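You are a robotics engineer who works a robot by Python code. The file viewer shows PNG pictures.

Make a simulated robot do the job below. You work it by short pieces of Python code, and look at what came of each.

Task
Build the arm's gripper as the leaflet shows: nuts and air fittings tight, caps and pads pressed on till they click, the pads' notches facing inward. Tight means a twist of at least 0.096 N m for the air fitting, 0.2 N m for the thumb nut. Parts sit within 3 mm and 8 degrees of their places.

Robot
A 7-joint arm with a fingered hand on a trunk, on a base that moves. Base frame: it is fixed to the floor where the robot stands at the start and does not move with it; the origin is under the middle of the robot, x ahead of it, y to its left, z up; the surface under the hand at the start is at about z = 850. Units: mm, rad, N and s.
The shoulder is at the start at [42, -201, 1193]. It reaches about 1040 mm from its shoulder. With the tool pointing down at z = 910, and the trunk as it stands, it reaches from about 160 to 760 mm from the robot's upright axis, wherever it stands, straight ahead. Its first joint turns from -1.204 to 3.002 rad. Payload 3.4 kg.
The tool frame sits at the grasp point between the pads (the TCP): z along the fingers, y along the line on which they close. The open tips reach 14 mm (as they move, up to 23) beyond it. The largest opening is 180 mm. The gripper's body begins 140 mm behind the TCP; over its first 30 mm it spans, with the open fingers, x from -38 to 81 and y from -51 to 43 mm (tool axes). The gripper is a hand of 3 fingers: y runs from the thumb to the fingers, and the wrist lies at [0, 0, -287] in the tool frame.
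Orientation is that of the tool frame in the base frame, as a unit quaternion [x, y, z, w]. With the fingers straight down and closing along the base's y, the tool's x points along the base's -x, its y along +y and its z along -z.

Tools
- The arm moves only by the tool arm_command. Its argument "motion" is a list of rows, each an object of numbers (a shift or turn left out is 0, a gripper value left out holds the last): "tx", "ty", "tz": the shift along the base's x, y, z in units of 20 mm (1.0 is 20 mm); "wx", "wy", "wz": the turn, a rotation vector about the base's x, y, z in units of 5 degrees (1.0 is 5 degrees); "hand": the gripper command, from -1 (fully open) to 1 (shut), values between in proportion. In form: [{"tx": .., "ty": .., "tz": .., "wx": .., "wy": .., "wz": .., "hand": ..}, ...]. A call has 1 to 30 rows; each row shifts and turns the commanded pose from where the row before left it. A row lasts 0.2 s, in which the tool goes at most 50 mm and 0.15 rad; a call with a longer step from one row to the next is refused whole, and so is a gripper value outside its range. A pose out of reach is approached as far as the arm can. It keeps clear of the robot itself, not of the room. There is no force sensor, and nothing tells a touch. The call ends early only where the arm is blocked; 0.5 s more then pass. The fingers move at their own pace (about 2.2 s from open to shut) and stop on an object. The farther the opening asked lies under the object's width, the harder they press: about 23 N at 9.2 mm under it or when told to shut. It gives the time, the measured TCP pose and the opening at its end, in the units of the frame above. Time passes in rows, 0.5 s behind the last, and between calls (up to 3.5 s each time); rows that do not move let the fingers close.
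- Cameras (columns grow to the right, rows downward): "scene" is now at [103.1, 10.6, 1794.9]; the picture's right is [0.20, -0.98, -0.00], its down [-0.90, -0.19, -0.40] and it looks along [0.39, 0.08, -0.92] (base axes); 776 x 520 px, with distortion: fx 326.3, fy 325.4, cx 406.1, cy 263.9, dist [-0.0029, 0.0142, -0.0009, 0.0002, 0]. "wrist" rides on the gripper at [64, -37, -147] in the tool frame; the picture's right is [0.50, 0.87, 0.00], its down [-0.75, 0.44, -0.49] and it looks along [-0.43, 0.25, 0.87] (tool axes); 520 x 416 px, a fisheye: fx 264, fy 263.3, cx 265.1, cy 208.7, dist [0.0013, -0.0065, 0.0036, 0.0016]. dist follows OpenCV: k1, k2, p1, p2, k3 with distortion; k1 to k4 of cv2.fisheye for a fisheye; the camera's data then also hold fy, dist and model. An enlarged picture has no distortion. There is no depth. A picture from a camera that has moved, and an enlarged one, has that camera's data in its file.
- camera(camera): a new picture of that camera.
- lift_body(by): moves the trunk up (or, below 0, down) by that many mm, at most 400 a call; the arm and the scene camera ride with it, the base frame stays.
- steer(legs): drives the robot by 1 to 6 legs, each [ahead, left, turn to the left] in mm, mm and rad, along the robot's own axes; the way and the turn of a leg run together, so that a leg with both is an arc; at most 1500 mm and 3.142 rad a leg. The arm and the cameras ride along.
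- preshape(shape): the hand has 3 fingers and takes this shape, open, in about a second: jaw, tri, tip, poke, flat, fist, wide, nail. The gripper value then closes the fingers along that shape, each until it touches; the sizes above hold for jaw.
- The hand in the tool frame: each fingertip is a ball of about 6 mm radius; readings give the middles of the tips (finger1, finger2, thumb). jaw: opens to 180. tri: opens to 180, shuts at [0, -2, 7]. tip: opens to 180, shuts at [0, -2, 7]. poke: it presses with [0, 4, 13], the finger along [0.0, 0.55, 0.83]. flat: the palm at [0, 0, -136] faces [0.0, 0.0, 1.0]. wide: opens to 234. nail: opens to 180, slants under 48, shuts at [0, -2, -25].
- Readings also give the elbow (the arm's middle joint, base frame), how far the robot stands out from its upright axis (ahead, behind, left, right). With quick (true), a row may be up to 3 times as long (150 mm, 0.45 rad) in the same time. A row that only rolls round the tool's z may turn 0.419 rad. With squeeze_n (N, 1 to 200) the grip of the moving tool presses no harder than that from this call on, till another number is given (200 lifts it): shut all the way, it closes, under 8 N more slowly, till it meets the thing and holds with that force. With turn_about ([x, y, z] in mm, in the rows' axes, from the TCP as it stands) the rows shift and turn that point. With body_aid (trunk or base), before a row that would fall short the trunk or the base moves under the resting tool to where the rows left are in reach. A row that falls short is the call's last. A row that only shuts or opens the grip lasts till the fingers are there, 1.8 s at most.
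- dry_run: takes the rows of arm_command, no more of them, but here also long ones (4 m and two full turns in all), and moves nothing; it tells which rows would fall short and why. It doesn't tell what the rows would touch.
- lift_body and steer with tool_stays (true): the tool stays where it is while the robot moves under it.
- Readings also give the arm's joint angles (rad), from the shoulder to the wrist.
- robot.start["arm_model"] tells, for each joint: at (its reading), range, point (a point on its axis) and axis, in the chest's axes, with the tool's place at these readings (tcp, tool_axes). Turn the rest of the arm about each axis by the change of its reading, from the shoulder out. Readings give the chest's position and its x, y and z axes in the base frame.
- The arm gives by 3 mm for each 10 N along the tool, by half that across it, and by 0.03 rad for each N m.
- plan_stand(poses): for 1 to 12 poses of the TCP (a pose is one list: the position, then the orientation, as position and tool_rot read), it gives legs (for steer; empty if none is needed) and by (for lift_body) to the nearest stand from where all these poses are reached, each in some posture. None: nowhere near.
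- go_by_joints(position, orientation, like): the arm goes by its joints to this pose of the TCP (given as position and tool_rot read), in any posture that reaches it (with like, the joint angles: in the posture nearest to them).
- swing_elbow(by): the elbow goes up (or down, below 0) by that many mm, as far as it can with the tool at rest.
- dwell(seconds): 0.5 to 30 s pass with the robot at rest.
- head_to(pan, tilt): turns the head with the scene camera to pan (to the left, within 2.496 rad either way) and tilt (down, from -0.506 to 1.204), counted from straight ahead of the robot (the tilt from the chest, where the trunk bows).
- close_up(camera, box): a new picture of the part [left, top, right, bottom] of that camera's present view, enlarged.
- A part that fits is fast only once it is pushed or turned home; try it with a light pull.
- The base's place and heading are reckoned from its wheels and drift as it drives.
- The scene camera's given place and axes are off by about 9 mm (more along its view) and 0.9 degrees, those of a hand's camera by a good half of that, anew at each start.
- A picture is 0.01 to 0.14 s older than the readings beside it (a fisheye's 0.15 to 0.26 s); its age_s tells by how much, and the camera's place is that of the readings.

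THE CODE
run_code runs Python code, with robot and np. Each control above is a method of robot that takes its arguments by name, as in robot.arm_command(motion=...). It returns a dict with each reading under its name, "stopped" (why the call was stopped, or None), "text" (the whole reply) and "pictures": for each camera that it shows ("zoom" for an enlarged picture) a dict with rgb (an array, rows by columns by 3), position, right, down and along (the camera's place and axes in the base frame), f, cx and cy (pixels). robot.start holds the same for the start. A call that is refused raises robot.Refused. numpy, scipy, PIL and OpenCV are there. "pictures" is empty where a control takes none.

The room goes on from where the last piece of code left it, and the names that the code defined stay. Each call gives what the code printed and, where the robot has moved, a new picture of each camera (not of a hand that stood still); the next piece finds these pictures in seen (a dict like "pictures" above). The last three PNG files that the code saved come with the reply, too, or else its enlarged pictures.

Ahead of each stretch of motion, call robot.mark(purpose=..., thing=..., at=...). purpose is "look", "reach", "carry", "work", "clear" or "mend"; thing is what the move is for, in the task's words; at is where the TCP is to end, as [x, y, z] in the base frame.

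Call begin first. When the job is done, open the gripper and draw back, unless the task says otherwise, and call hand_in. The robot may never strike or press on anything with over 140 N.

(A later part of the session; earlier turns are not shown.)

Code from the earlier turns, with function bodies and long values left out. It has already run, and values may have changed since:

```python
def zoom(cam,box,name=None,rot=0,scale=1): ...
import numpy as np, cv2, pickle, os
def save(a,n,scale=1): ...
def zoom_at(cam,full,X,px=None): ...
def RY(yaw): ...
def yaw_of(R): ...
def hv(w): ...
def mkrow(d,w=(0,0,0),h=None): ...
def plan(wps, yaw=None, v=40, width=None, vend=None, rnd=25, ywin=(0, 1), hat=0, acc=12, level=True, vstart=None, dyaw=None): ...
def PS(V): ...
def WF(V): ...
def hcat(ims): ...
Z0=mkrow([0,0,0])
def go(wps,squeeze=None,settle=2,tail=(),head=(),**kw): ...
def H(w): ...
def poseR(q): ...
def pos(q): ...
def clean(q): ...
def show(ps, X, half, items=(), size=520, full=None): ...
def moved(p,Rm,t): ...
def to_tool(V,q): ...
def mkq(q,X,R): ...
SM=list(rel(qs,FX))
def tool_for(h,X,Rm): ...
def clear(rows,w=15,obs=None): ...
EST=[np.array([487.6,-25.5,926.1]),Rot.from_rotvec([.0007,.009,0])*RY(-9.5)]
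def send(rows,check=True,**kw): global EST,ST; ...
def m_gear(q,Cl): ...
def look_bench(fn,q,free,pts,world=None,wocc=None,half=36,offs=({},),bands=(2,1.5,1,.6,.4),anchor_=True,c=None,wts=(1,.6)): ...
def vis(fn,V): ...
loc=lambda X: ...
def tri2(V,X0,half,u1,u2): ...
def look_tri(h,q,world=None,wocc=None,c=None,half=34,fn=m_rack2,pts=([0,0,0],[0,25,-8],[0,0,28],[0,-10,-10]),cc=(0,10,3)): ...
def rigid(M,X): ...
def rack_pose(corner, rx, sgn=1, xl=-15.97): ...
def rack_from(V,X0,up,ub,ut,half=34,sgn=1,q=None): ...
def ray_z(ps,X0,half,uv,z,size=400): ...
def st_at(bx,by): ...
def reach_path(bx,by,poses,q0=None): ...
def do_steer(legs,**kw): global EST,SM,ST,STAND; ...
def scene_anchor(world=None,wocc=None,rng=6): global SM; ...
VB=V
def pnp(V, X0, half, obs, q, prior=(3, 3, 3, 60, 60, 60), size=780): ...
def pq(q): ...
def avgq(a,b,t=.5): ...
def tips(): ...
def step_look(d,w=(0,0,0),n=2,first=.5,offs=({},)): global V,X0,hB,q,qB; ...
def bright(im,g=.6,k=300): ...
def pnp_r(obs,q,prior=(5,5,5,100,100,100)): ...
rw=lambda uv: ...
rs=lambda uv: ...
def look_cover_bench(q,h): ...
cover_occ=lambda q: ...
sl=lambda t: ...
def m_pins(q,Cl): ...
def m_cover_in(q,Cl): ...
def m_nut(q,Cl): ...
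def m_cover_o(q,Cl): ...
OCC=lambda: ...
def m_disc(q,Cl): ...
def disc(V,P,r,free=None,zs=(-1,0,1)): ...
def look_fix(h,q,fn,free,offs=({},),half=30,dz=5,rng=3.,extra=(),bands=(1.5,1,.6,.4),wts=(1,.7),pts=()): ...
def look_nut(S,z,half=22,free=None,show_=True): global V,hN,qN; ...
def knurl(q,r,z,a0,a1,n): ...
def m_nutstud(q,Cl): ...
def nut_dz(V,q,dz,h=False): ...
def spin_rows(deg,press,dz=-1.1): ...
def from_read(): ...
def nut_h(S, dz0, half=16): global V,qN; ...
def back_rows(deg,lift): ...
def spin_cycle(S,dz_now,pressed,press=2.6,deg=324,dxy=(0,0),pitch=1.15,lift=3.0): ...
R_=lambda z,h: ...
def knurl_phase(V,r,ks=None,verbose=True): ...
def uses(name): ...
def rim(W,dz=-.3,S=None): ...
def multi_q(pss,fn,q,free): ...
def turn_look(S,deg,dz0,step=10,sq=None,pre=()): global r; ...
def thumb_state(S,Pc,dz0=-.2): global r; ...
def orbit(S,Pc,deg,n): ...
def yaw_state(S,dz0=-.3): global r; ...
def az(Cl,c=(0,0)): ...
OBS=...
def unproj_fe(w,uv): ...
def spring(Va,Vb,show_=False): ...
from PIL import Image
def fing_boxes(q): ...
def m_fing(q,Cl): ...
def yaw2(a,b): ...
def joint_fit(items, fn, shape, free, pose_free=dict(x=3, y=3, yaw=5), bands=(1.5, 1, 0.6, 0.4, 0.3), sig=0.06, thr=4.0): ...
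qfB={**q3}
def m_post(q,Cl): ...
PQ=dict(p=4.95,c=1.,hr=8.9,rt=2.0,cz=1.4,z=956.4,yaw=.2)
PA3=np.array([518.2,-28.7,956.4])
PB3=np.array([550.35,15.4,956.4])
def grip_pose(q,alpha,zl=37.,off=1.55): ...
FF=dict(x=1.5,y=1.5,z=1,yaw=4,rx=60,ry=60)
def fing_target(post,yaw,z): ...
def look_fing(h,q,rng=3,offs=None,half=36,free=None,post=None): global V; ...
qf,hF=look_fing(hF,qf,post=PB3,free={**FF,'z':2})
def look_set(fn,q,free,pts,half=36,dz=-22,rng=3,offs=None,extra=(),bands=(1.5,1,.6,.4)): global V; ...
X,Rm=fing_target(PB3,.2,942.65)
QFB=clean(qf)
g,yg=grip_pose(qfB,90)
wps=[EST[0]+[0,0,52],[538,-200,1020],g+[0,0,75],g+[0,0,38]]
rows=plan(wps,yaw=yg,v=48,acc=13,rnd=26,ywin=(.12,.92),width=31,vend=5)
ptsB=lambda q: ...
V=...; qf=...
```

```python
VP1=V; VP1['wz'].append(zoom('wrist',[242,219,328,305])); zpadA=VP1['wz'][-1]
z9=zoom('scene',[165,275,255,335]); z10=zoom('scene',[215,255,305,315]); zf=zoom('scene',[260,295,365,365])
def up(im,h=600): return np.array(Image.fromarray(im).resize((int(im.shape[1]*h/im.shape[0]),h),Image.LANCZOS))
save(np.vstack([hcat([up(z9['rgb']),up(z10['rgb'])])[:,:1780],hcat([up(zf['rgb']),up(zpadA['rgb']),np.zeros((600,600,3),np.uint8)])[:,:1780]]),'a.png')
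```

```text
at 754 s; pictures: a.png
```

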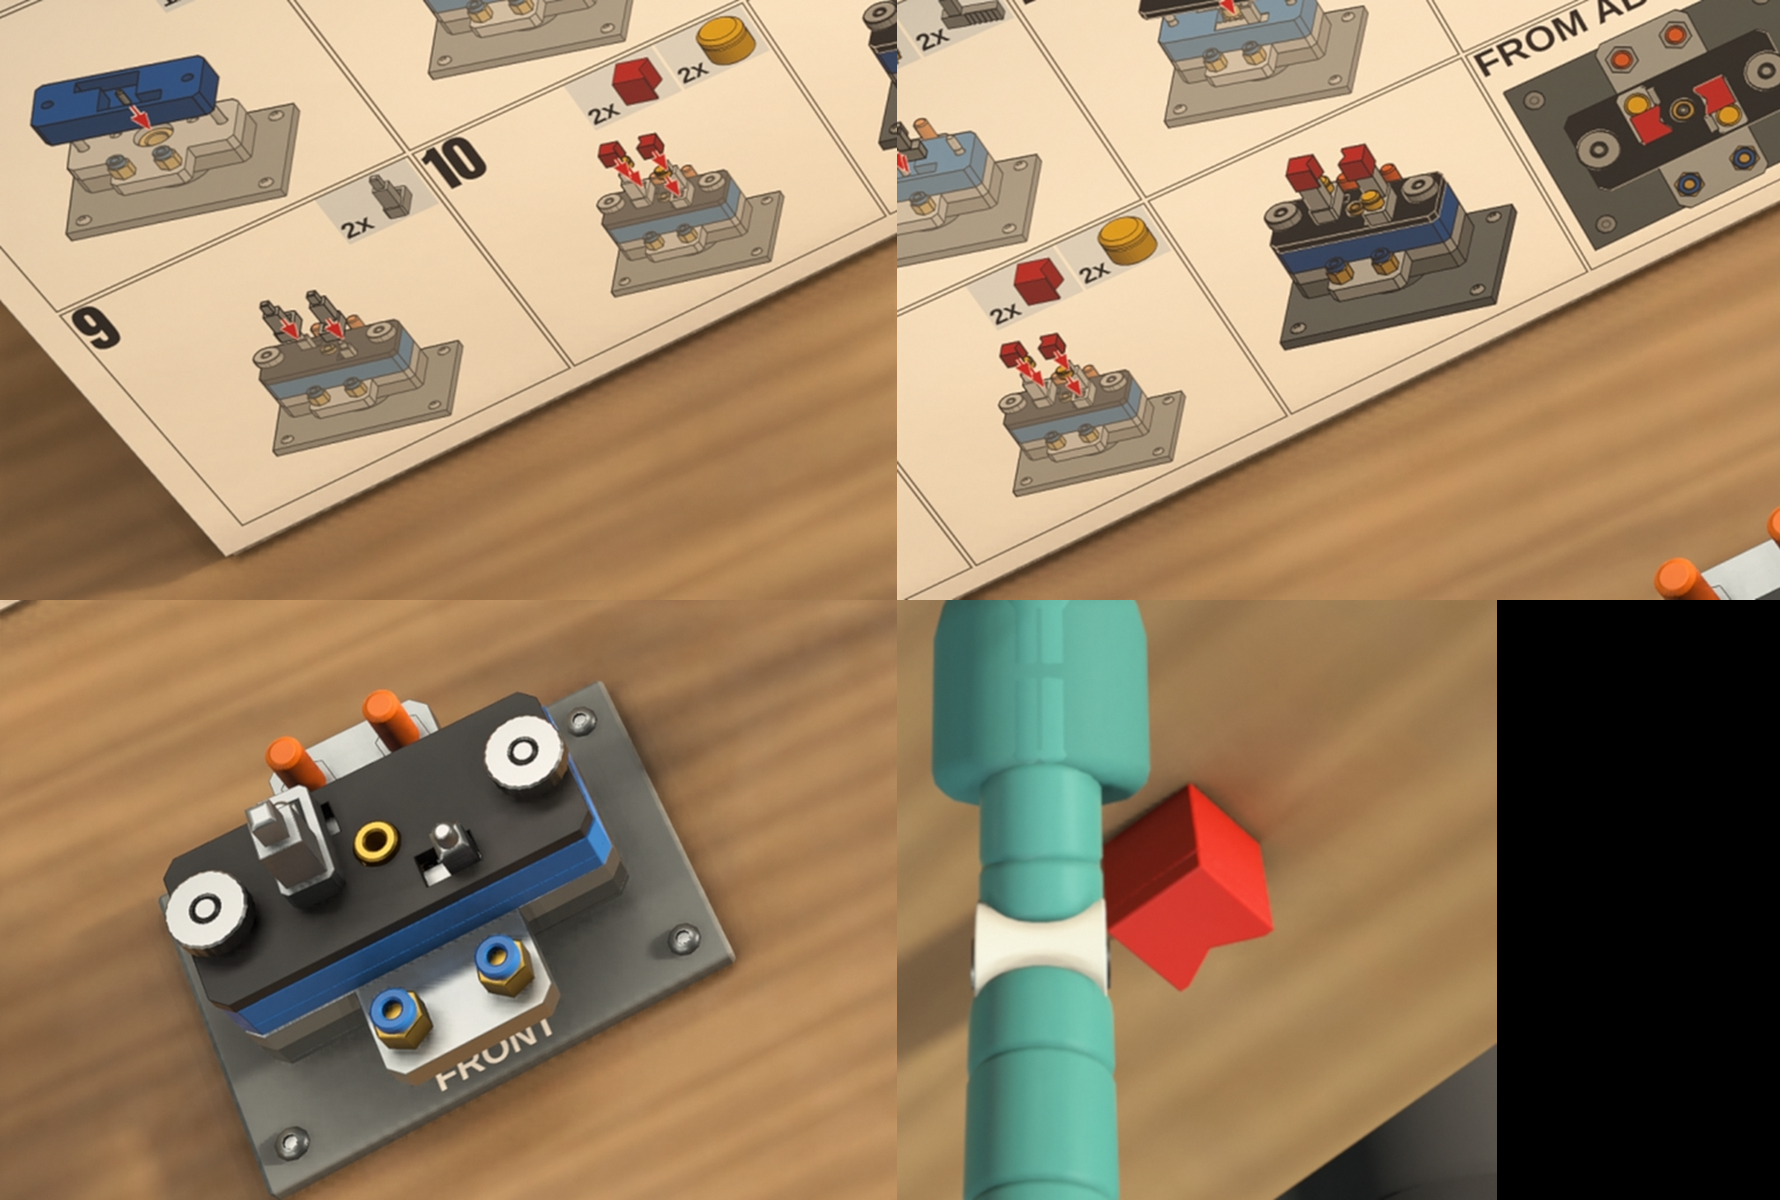

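```python
def grip_goal(q,alpha,zl=37.,at=(.5,-1.2)):
    y=(q['yaw']+alpha-270+180)%360-180; return pos(q)-RY(y).apply([at[0],at[1],zl]),y
g,yg=grip_goal(qf,90)
go([g+[0,0,24],g],yaw=yg,v=14,acc=6,vend=2.5,rnd=8,settle=2)
V,qf=look_bench(m_fing,qf,dict(x=2,y=2,z=2,yaw=3),ptsB(qf),anchor_=False,wts=(1,.01),half=36,c=pos(qf)+[0,-5,28],offs=[dict(x=a,y=b) for a in (-1.5,0,1.5) for b in (-1.5,0,1.5)],bands=(1.2,.8,.5,.4))
g,yg=grip_goal(qf,90); print(g-EST[0],yg-yaw_of(EST[1]))
```

```text
t 756.2 pos [540.2, -358.3, 888.3] yaw 103.4 lean(mrad) 5 3 w 30.0 q [1.487, 1.098, -1.422, 2.108, 1.506, -1.611, -2.377] stopped None
   read-est [-0.59 -9.45  1.09] rot [ 3.47 -5.29 -0.96]
tool [ 540.79 -348.85  887.21] yaw 103.48 tilt [ 4.74 -4.49] vs est [0. 0. 0.]
x=543.00(0.11) y=-348.62(0.12) z=851.21(0.37) yaw=-76.51(0.20) | inl ['136/296 0.09', '11/296 0.11']
in tool [ 0.42 -2.   36.01]
[0.92 0.43 1.  ] 0.004934053603065536
at 756 s; pictures: scene, wrist, a.png
```

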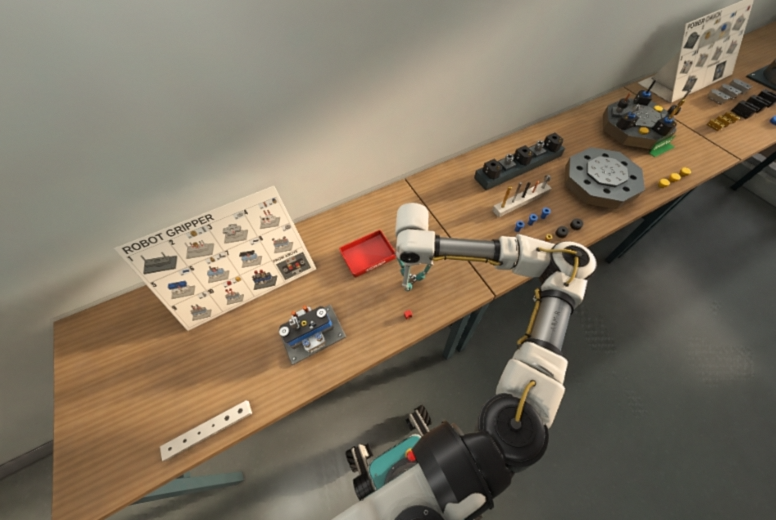

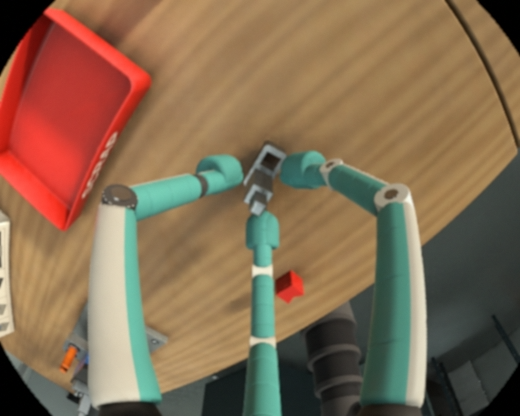

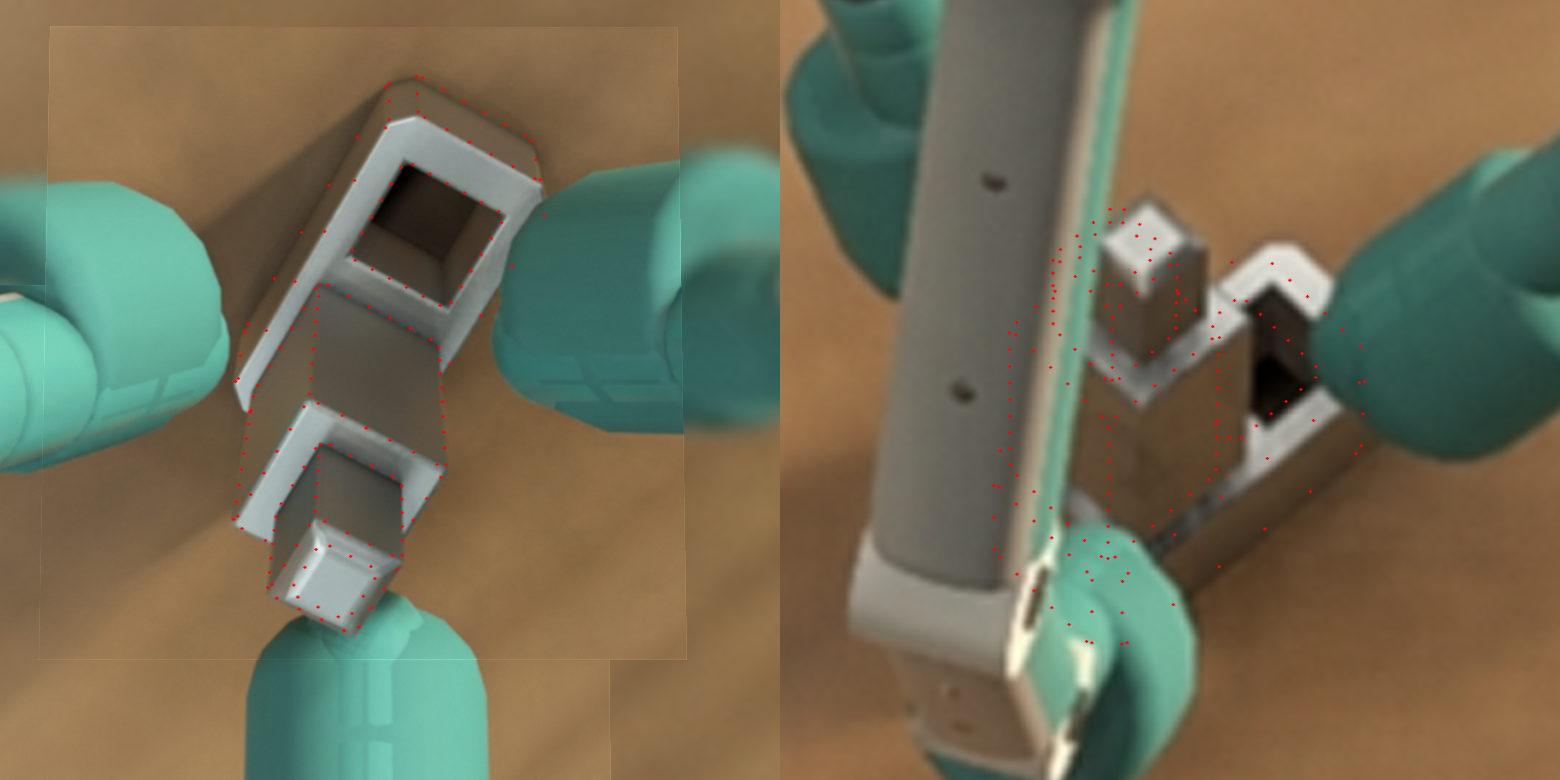

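```python
VP2=V; VP2['wz'].append(zoom('wrist',[246,244,332,330]))
send([mkrow([.75,.3,.5],h=hv(21)),Z0,H(0),Z0,Z0],squeeze_n=8); tips()
V,qf2=look_bench(m_fing,qf,FF,ptsB(qf),anchor_=False,wts=(1,.01),half=36,c=pos(qf)+[0,-5,28],offs=[dict(x=a,y=b) for a in (-1,0,1) for b in (-1,0,1)],bands=(1.5,1,.6,.4))
```

```text
t 757.8 pos [541.6, -357.5, 886.2] yaw 103.4 lean(mrad) 5 3 w 15.5 q [1.487, 1.096, -1.422, 2.105, 1.506, -1.613, -2.377] stopped None
   read-est [ 0.06 -8.95 -1.51] rot [-1.27 -0.79 -1.55]
w 15.5 r [11.29 13.17 10.4 ] az [ 32.7  149.93 -90.  ] z [7.5 5.8 6.6] [5.411, -0.524]
tool [ 541.54 -348.55  887.71] yaw 103.49 tilt [ 3.24 -3.43] vs est [0. 0. 0.]
x=542.60(0.18) y=-347.73(0.12) z=850.96(0.66) yaw=-78.01(0.35) rx=7.84(3.98) ry=-20.22(4.63) | inl ['94/296 0.08', '13/296 0.13']
in tool [-0.46 -1.07 36.76]
at 758 s; pictures: scene, wrist, a.png
```

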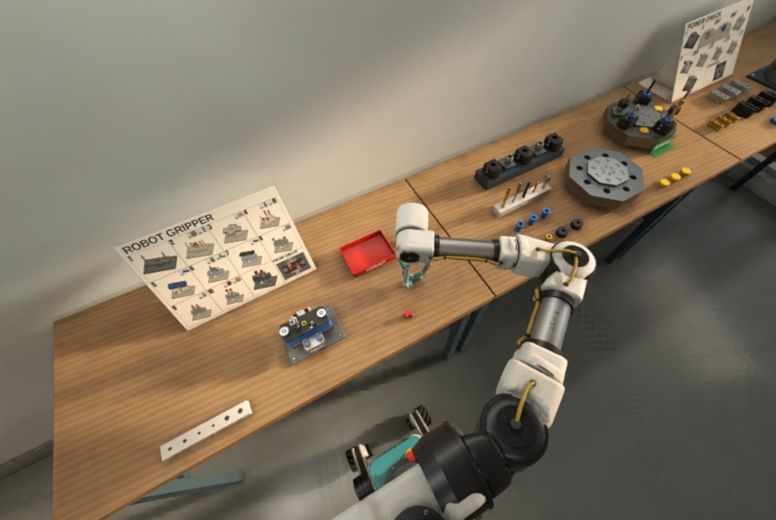

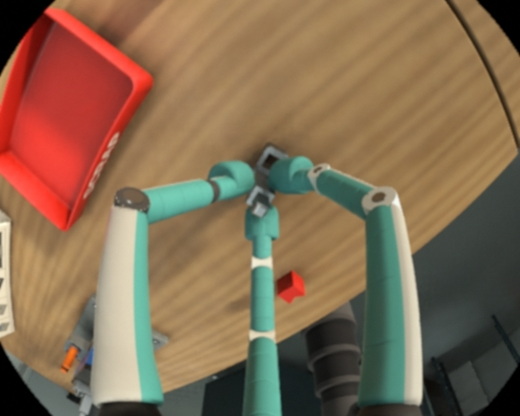

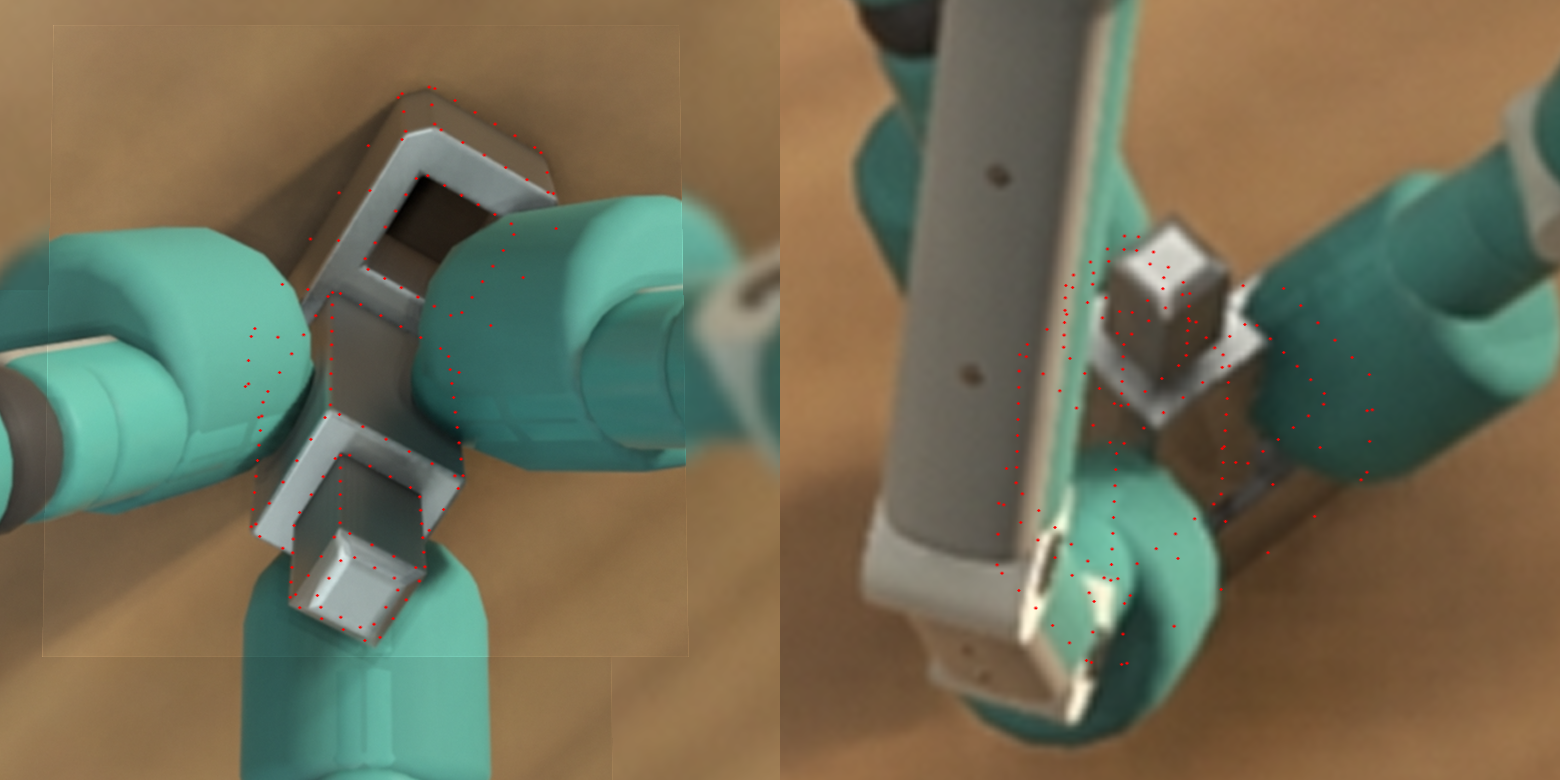

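```python
hF=to_tool(V,qf2); OBS.pop('fingB')
X,Rm=fing_target(PA3,180.2,971.); g,Rg=tool_for(hF,X,Rm); print(g,yaw_of(Rg))
robot.mark(purpose='carry',thing='second metal finger',at=[float(a) for a in g-[0,0,28]])
wps=[EST[0]+[0,0,50],[537,-190,1018],g+[0,0,13],g]
rows=plan(wps,yaw=yaw_of(Rg),v=40,acc=9,rnd=40,ywin=(.1,.88),vend=3,vstart=3); print(len(rows),clear(rows,14))
send(rows+[Z0]*3); from_read(); tips()
qf,hF=look_fing(hF,qf2,rng=6,post=PA3)
```

```text
[ 533.7   -28.23 1007.77] 1.7064471556400687
20 {'studL': 64, 'nutR': 36, 'pinA': 27, 'pinB': 39, 'sensL': 61, 'sensR': 55, 'fitA': 68, 'fitB': 74, 'cov1': 50, 'cov2': 50, 'cov3': 56, 'bench': 25, 'fbUp': 25, 'fbPeg': 25, 'padA': 58}
t 762.5 pos [532.2, -38.9, 1007.7] yaw 1.9 lean(mrad) -8 -2 w 14.1 q [1.777, 0.377, -1.422, 1.913, 1.754, -1.717, -0.049] stopped None
   read-est [ -1.5  -10.67  -0.07] rot [-2.12  7.97  4.21]
w 14.1 r [12.3  13.48  9.91] az [ 36.4  147.72 -87.11] z [6.9 7.1 6.6] [3.142, -2.967]
prealign [ 0.4  0.4 -0.7] 2.56
prealign [-0.15 -0.15  0.7 ] 1.91
 inl ['153/196 0.07', '169/269 0.08'] x [ 0.63  0.46 -0.97 -0.63  0.89 -0.47] sd [0.17 0.24 0.12 0.78 0.66 0.6 ] scene [-0.   -0.06  0.01 -0.01 -0.05  0.02]
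tool [ 534.06  -30.52 1007.25] yaw 1.88 tilt [-1.51  6.86] vs est [ 0.76  0.58 -1.05]
x=534.85(0.11) y=-30.56(0.13) z=970.94(0.42) yaw=-177.91(0.30) rx=-47.21(3.19) ry=-4.99(3.44) | inl ['70/296 0.07', '42/296 0.11']
in tool [-1.04 -0.02 36.31]
hole bottom - post [ 0.71 -2.44 14.49] z over cover 28.24
at 763 s; pictures: scene, wrist, a.png
```

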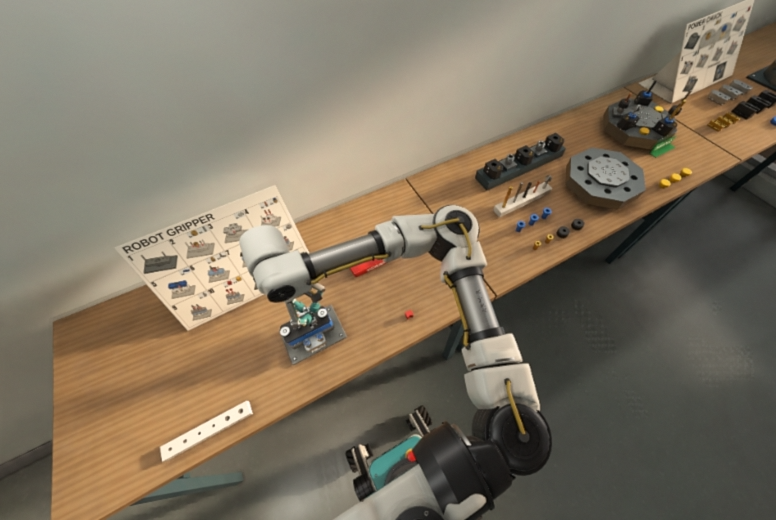

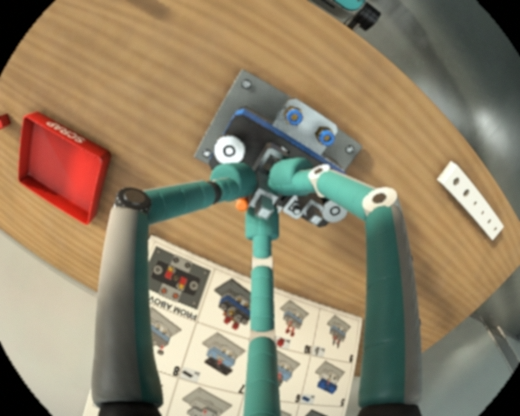

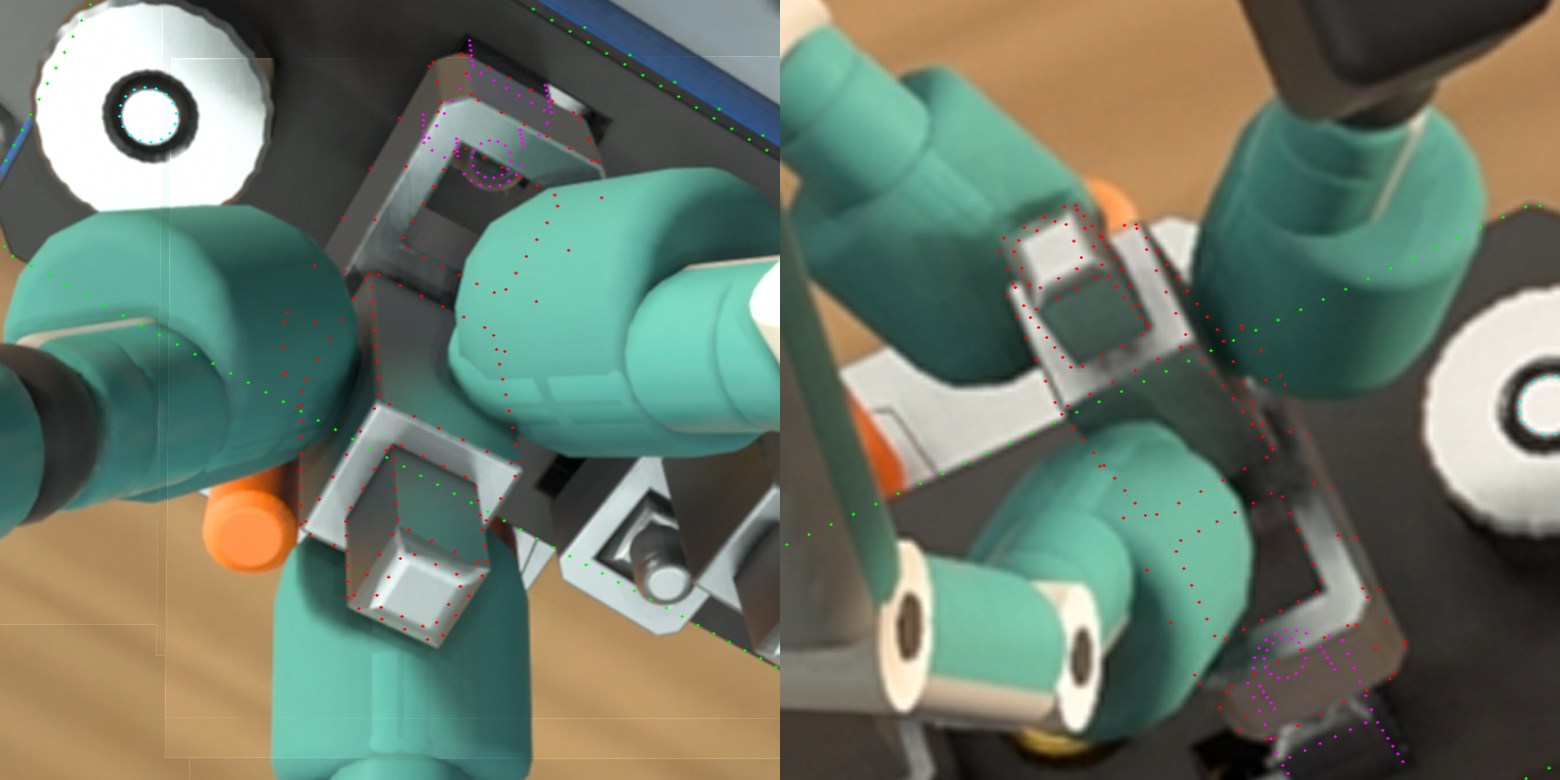

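```python
X,Rm=fing_target(PA3,180.2,959.3)
g,Rg=tool_for(hF,X,Rm); d=g-EST[0]; rv=(Rg*EST[1].inv()).as_rotvec(); print(d,rv*1e3)
send([mkrow([d[0]*.6,d[1]*.6,-1.5],rv*.6),mkrow([d[0]*.4,d[1]*.4,-2.5],rv*.4),mkrow([0,0,(d[2]+4)*.55]),mkrow([0,0,(d[2]+4)*.45]),Z0,Z0,Z0])
qf,hF=look_fing(hF,qf,post=PA3)
```

```text
[ -0.57   0.22 -11.67] [ 47.28   4.21 -32.96]
t 764.0 pos [532.1, -37.2, 995.7] yaw -0.5 lean(mrad) -6 40 w 14.3 q [1.747, 0.405, -1.421, 1.939, 1.731, -1.676, -0.014] stopped None
   read-est [-1.39 -6.9   0.12] rot [-6.11 -4.16 -8.03]
prealign [-0.15  0.55  0.7 ] 1.84
 inl ['144/185 0.07', '153/259 0.08'] x [ 0.63  0.13 -0.41  0.12  1.51 -1.52] sd [0.17 0.27 0.12 0.9  0.71 0.63] scene [ 0.1   0.1  -0.1  -0.1  -0.03  0.02]
tool [533.81 -29.7  995.77] yaw -0.51 tilt [38.22  6.86] vs est [0.32 0.59 0.19]
x=534.86(0.12) y=-27.97(0.15) z=959.25(0.46) yaw=179.44(0.35) rx=8.34(3.20) ry=-9.94(3.38) | inl ['86/296 0.09', '28/296 0.12']
in tool [-1.29  0.35 36.55]
hole bottom - post [0.7  0.88 2.7 ] z over cover 16.45
at 764 s; pictures: scene, wrist, a.png
```

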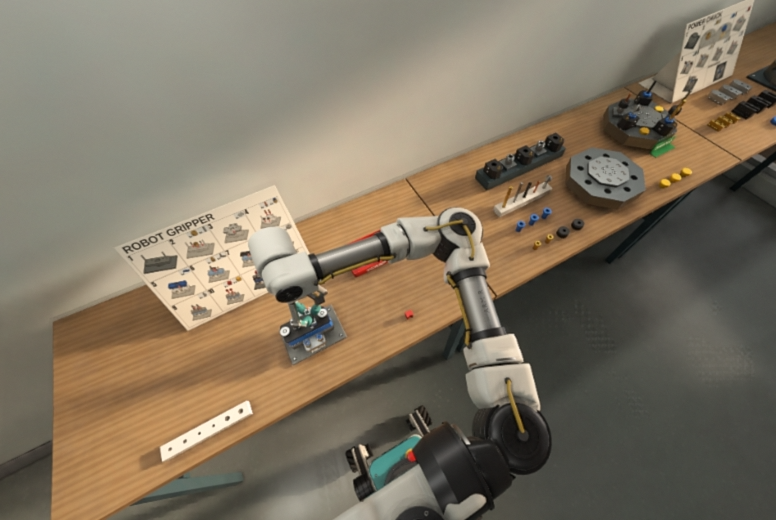

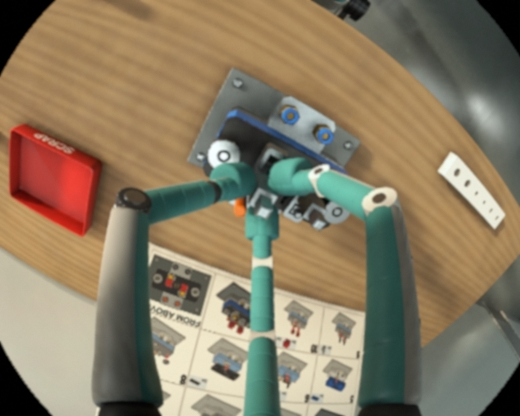

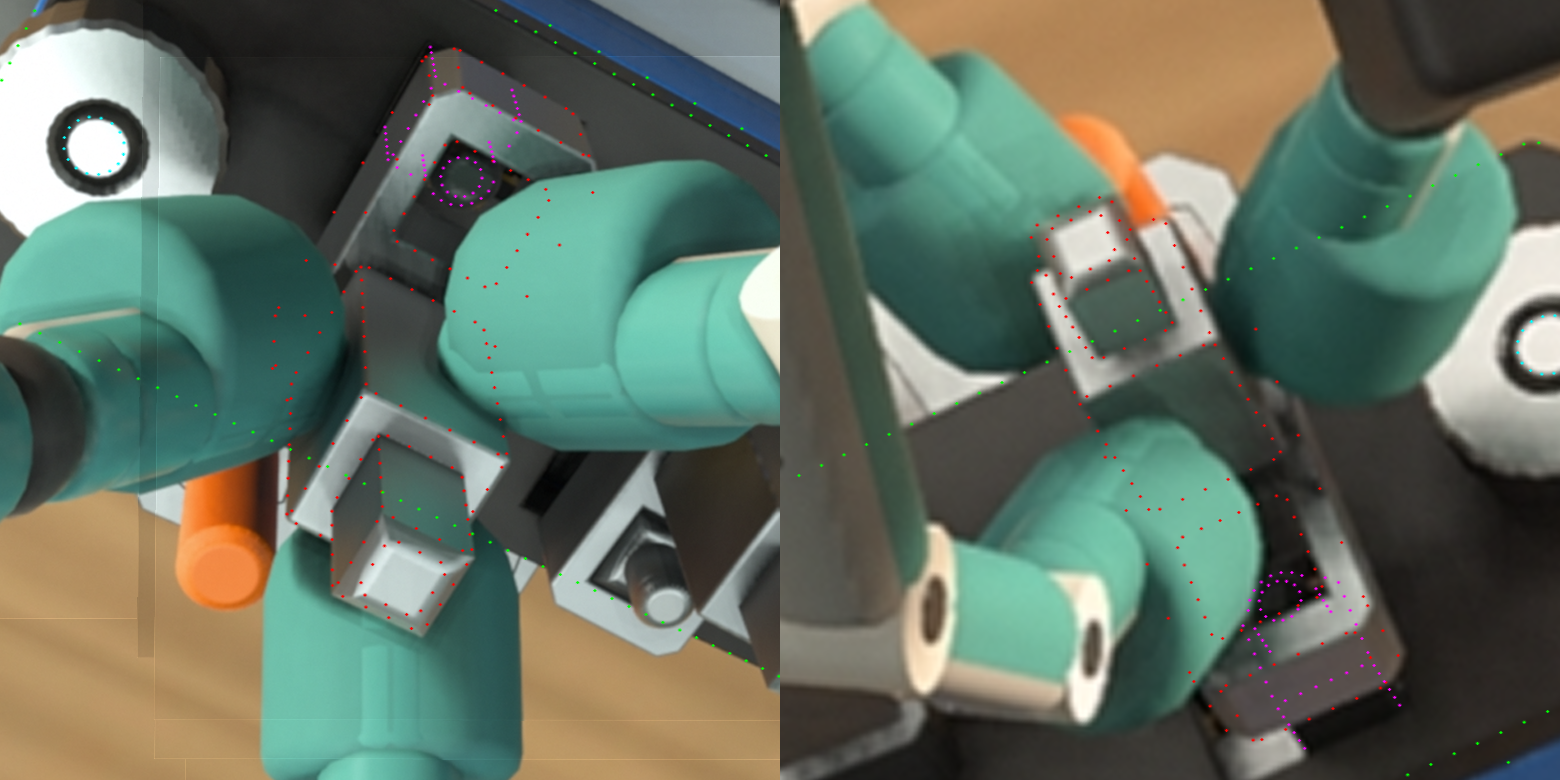

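```python
send([mkrow([-.55,-.5,-1.2],[-.003,.004,.008]),mkrow([0,0,-1.6]),mkrow([0,0,-2]),mkrow([0,0,-2.2]),Z0,Z0])
qf,hF=look_fing(hF,qf,post=PA3)
```

```text
t 765.6 pos [531.3, -38.3, 988.6] yaw 0.1 lean(mrad) -8 40 w 13.9 q [1.737, 0.408, -1.426, 1.946, 1.721, -1.67, -0.021] stopped None
   read-est [-1.96 -8.1  -0.17] rot [ 4.87 -3.22  2.95]
prealign [-0.5  0.2  1.4] 1.84
 inl ['140/187 0.08', '163/256 0.09'] x [ 0.34  0.07 -0.69  0.38  0.56 -0.79] sd [0.17 0.29 0.11 0.95 0.72 0.68] scene [-0.01 -0.11  0.06  0.02 -0.06 -0.06]
tool [533.05 -29.93 989.46] yaw 0.03 tilt [40.68  8.46] vs est [-0.21  0.28  0.69]
x=534.38(0.10) y=-28.44(0.16) z=953.39(0.35) yaw=180.44(0.36) rx=6.73(3.03) ry=-12.56(2.98) | inl ['72/296 0.08', '49/296 0.10']
in tool [-1.63  0.02 36.09]
hole bottom - post [ 0.22  0.13 -3.21] z over cover 10.54
at 766 s; pictures: scene, wrist, a.png
```

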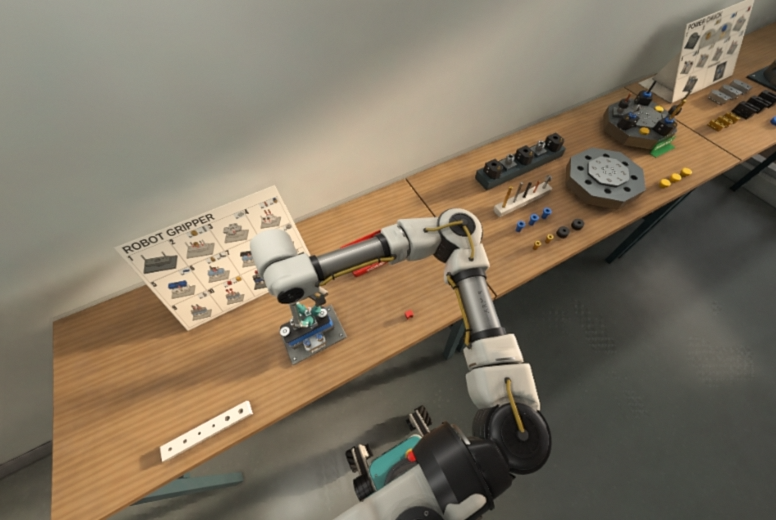

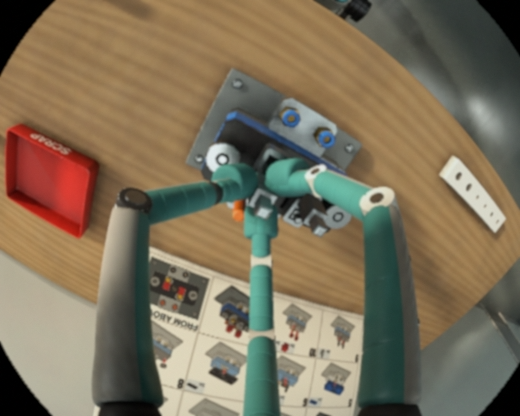

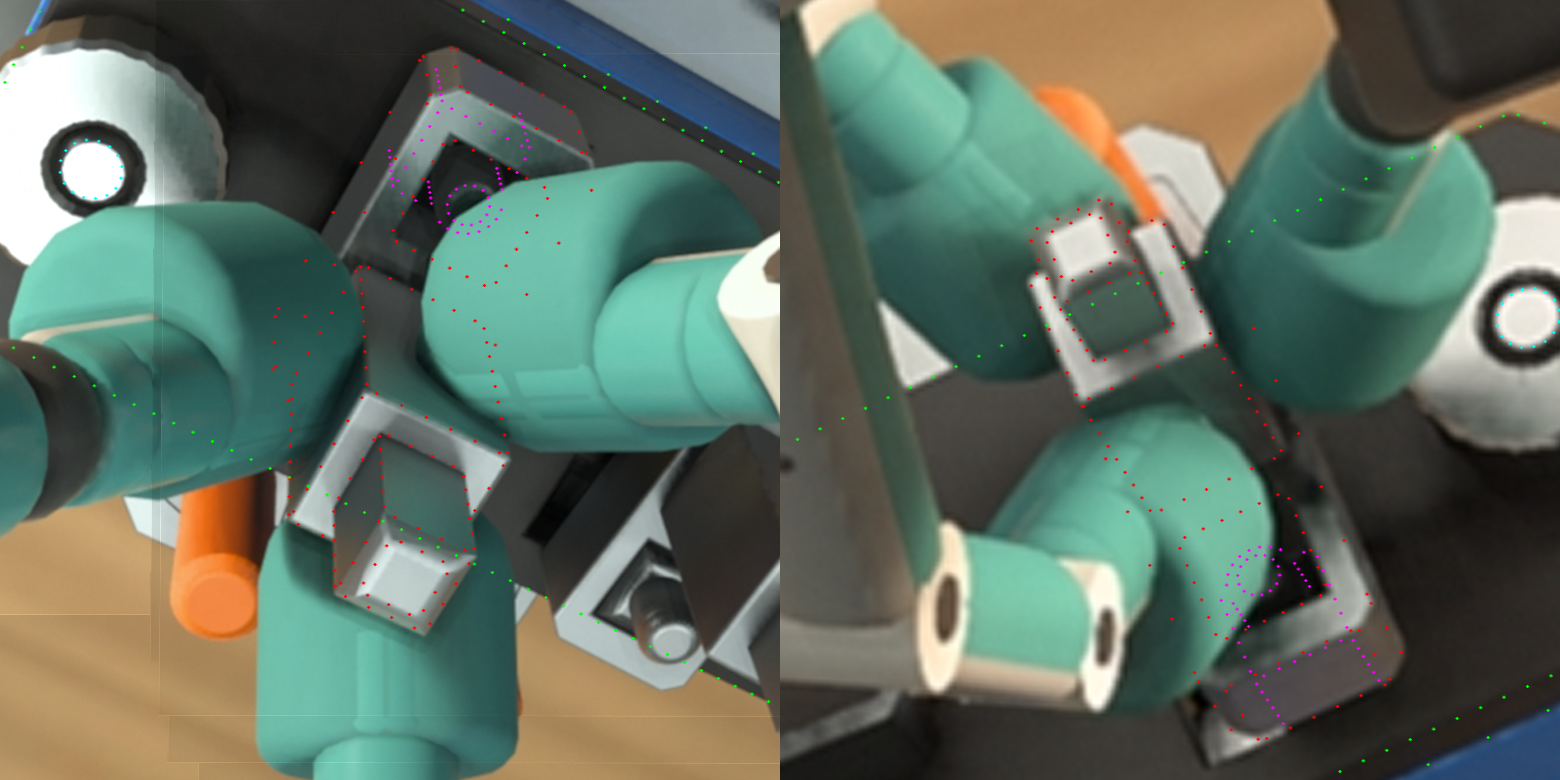

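```python
send([mkrow([0,0,-2.5]),mkrow([0,0,-3.2]),mkrow([0,0,-3]),mkrow([0,0,-1.8]),mkrow([0,0,-.9]),Z0]); tips()
robot.mark(purpose='clear',thing='second metal finger',at=[534.,-29.,1030.])
send([H(30),Z0]); tips(); from_read()
X,Rm=fing_target(PA3,180.2,942.65)
qf=look_set(m_fing,mkq(qf,X,Rm),{**FF,'z':2},([0,0,50],[16,0,14],[0,0,14]),extra=[(m_post,{**PQ,'x':PA3[0],'y':PA3[1]})])
```

```text
t 767.1 pos [532.0, -38.5, 978.5] yaw 0.1 lean(mrad) -8 40 w 13.6 q [1.719, 0.412, -1.438, 1.953, 1.7, -1.658, -0.021] stopped None
   read-est [-1.05 -8.57  0.44] rot [-0.69 -0.48  1.44]
w 13.6 r [ 9.94 10.77  8.51] az [ 28.89 148.67 -93.37] z [7.7 6.2 5. ] [3.665, -2.967]
t 768.4 pos [531.8, -38.7, 978.6] yaw 0.1 lean(mrad) -8 40 w 31.5 q [1.719, 0.412, -1.438, 1.953, 1.7, -1.658, -0.021] stopped None
   read-est [-1.25 -8.77  0.54] rot [-0.69 -0.48  1.44]
w 31.5 r [20.5  21.49 21.91] az [ 29.19 148.9  -91.57] z [7.  6.4 7. ] [3.665, -2.967]
prealign [ 0.2  -0.15 -1.4 ] 1.86
 inl ['131/162 0.07', '137/232 0.09'] x [ 0.28  0.21 -0.03  0.19  0.82 -1.  ] sd [0.19 0.24 0.11 0.86 0.79 0.73] scene [-0.02  0.11 -0.06 -0.07 -0.03  0.01]
tool [533.3  -30.87 977.73] yaw 0.05 tilt [41.43  8.16] vs est [ 0.4   0.03 -1.47]
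x=533.60(0.11) y=-29.35(0.09) z=943.32(0.30) yaw=-179.05(0.20) rx=-2.44(2.03) ry=-0.27(2.63) | inl ['113/296 0.08', '68/296 0.11']
in tool [-0.58  0.1  34.44]
at 768 s; pictures: scene, wrist, a.png
```

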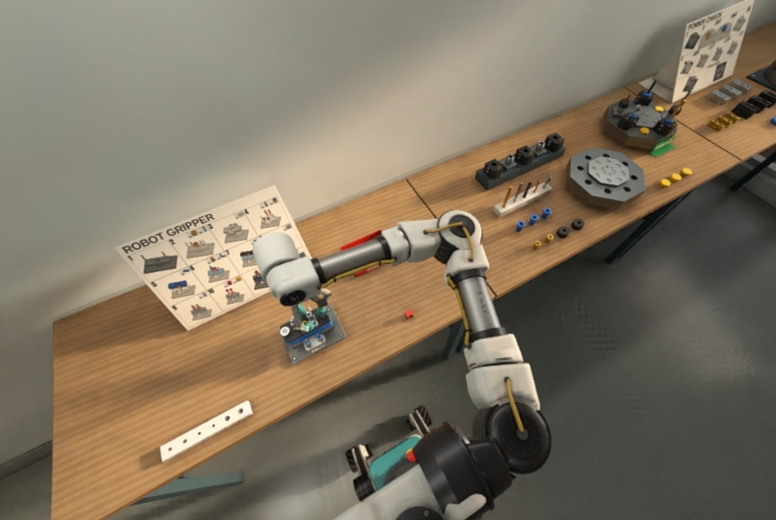

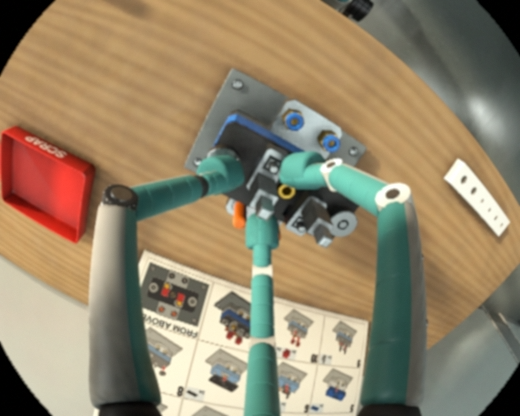

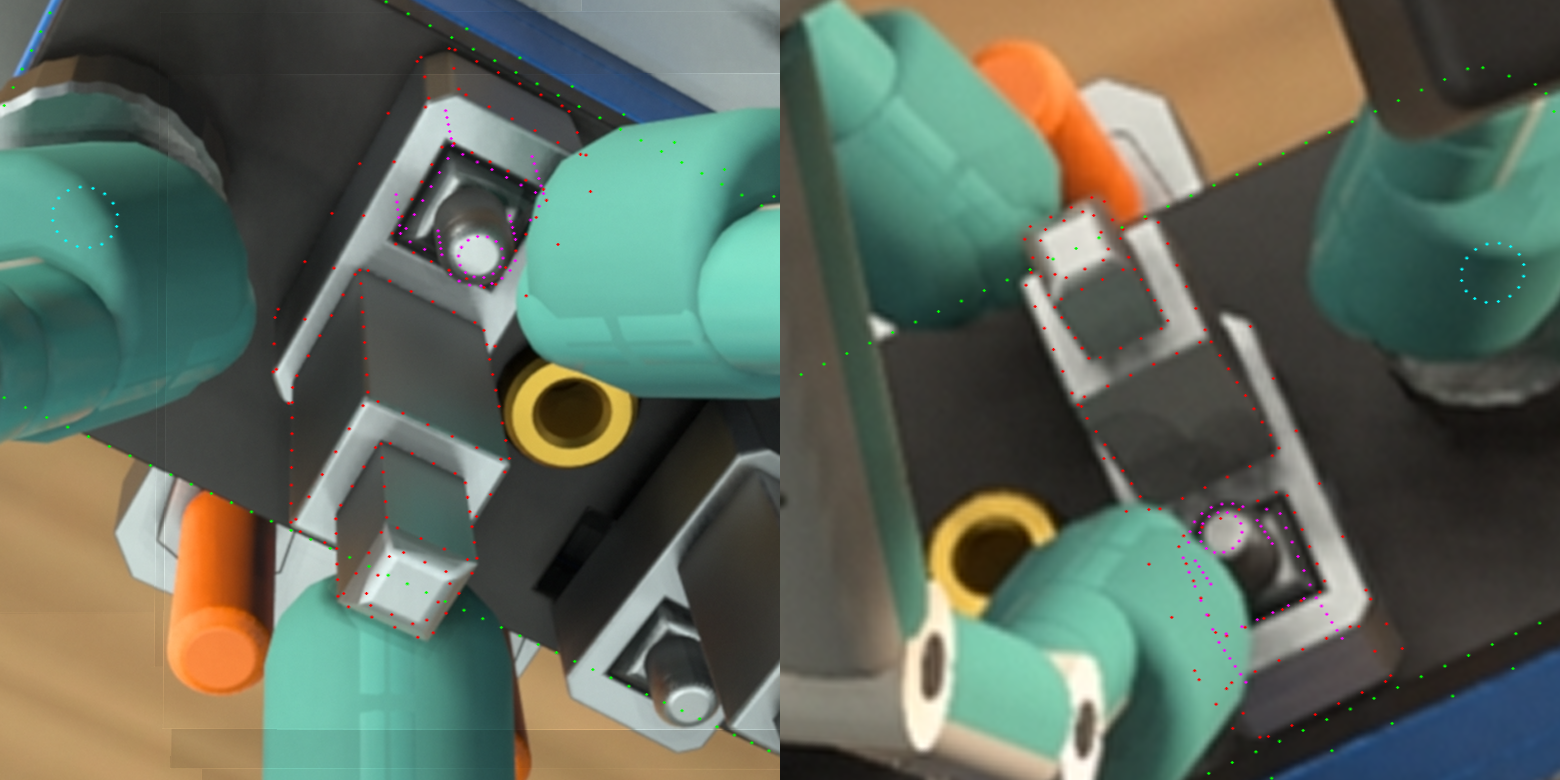

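```python
QFA=clean(qf); OBS.update(faUp=(pos(QFA)[:2],9.7,984.5),faPeg=(pos(QFA)[:2],5.6,999.))
s=robot.camera(camera='scene')['pictures']['scene']
P_={'padA':(450,-285,860),'padB':(700,-435,860),'capA':(635,-512,857),'capB':(715,-512,857)}
ZS={k:moved(zoom_at('scene',s,X),*SM) for k,X in P_.items()}
save(np.vstack([hcat([show(PS(VB),X,28,[],440,full=WF(VB)) for X in P_.values()]),hcat([show([ZS[k]],X,28,[],440) for k,X in P_.items()])]),'a.png')
```

```text
at 768 s; pictures: a.png
```

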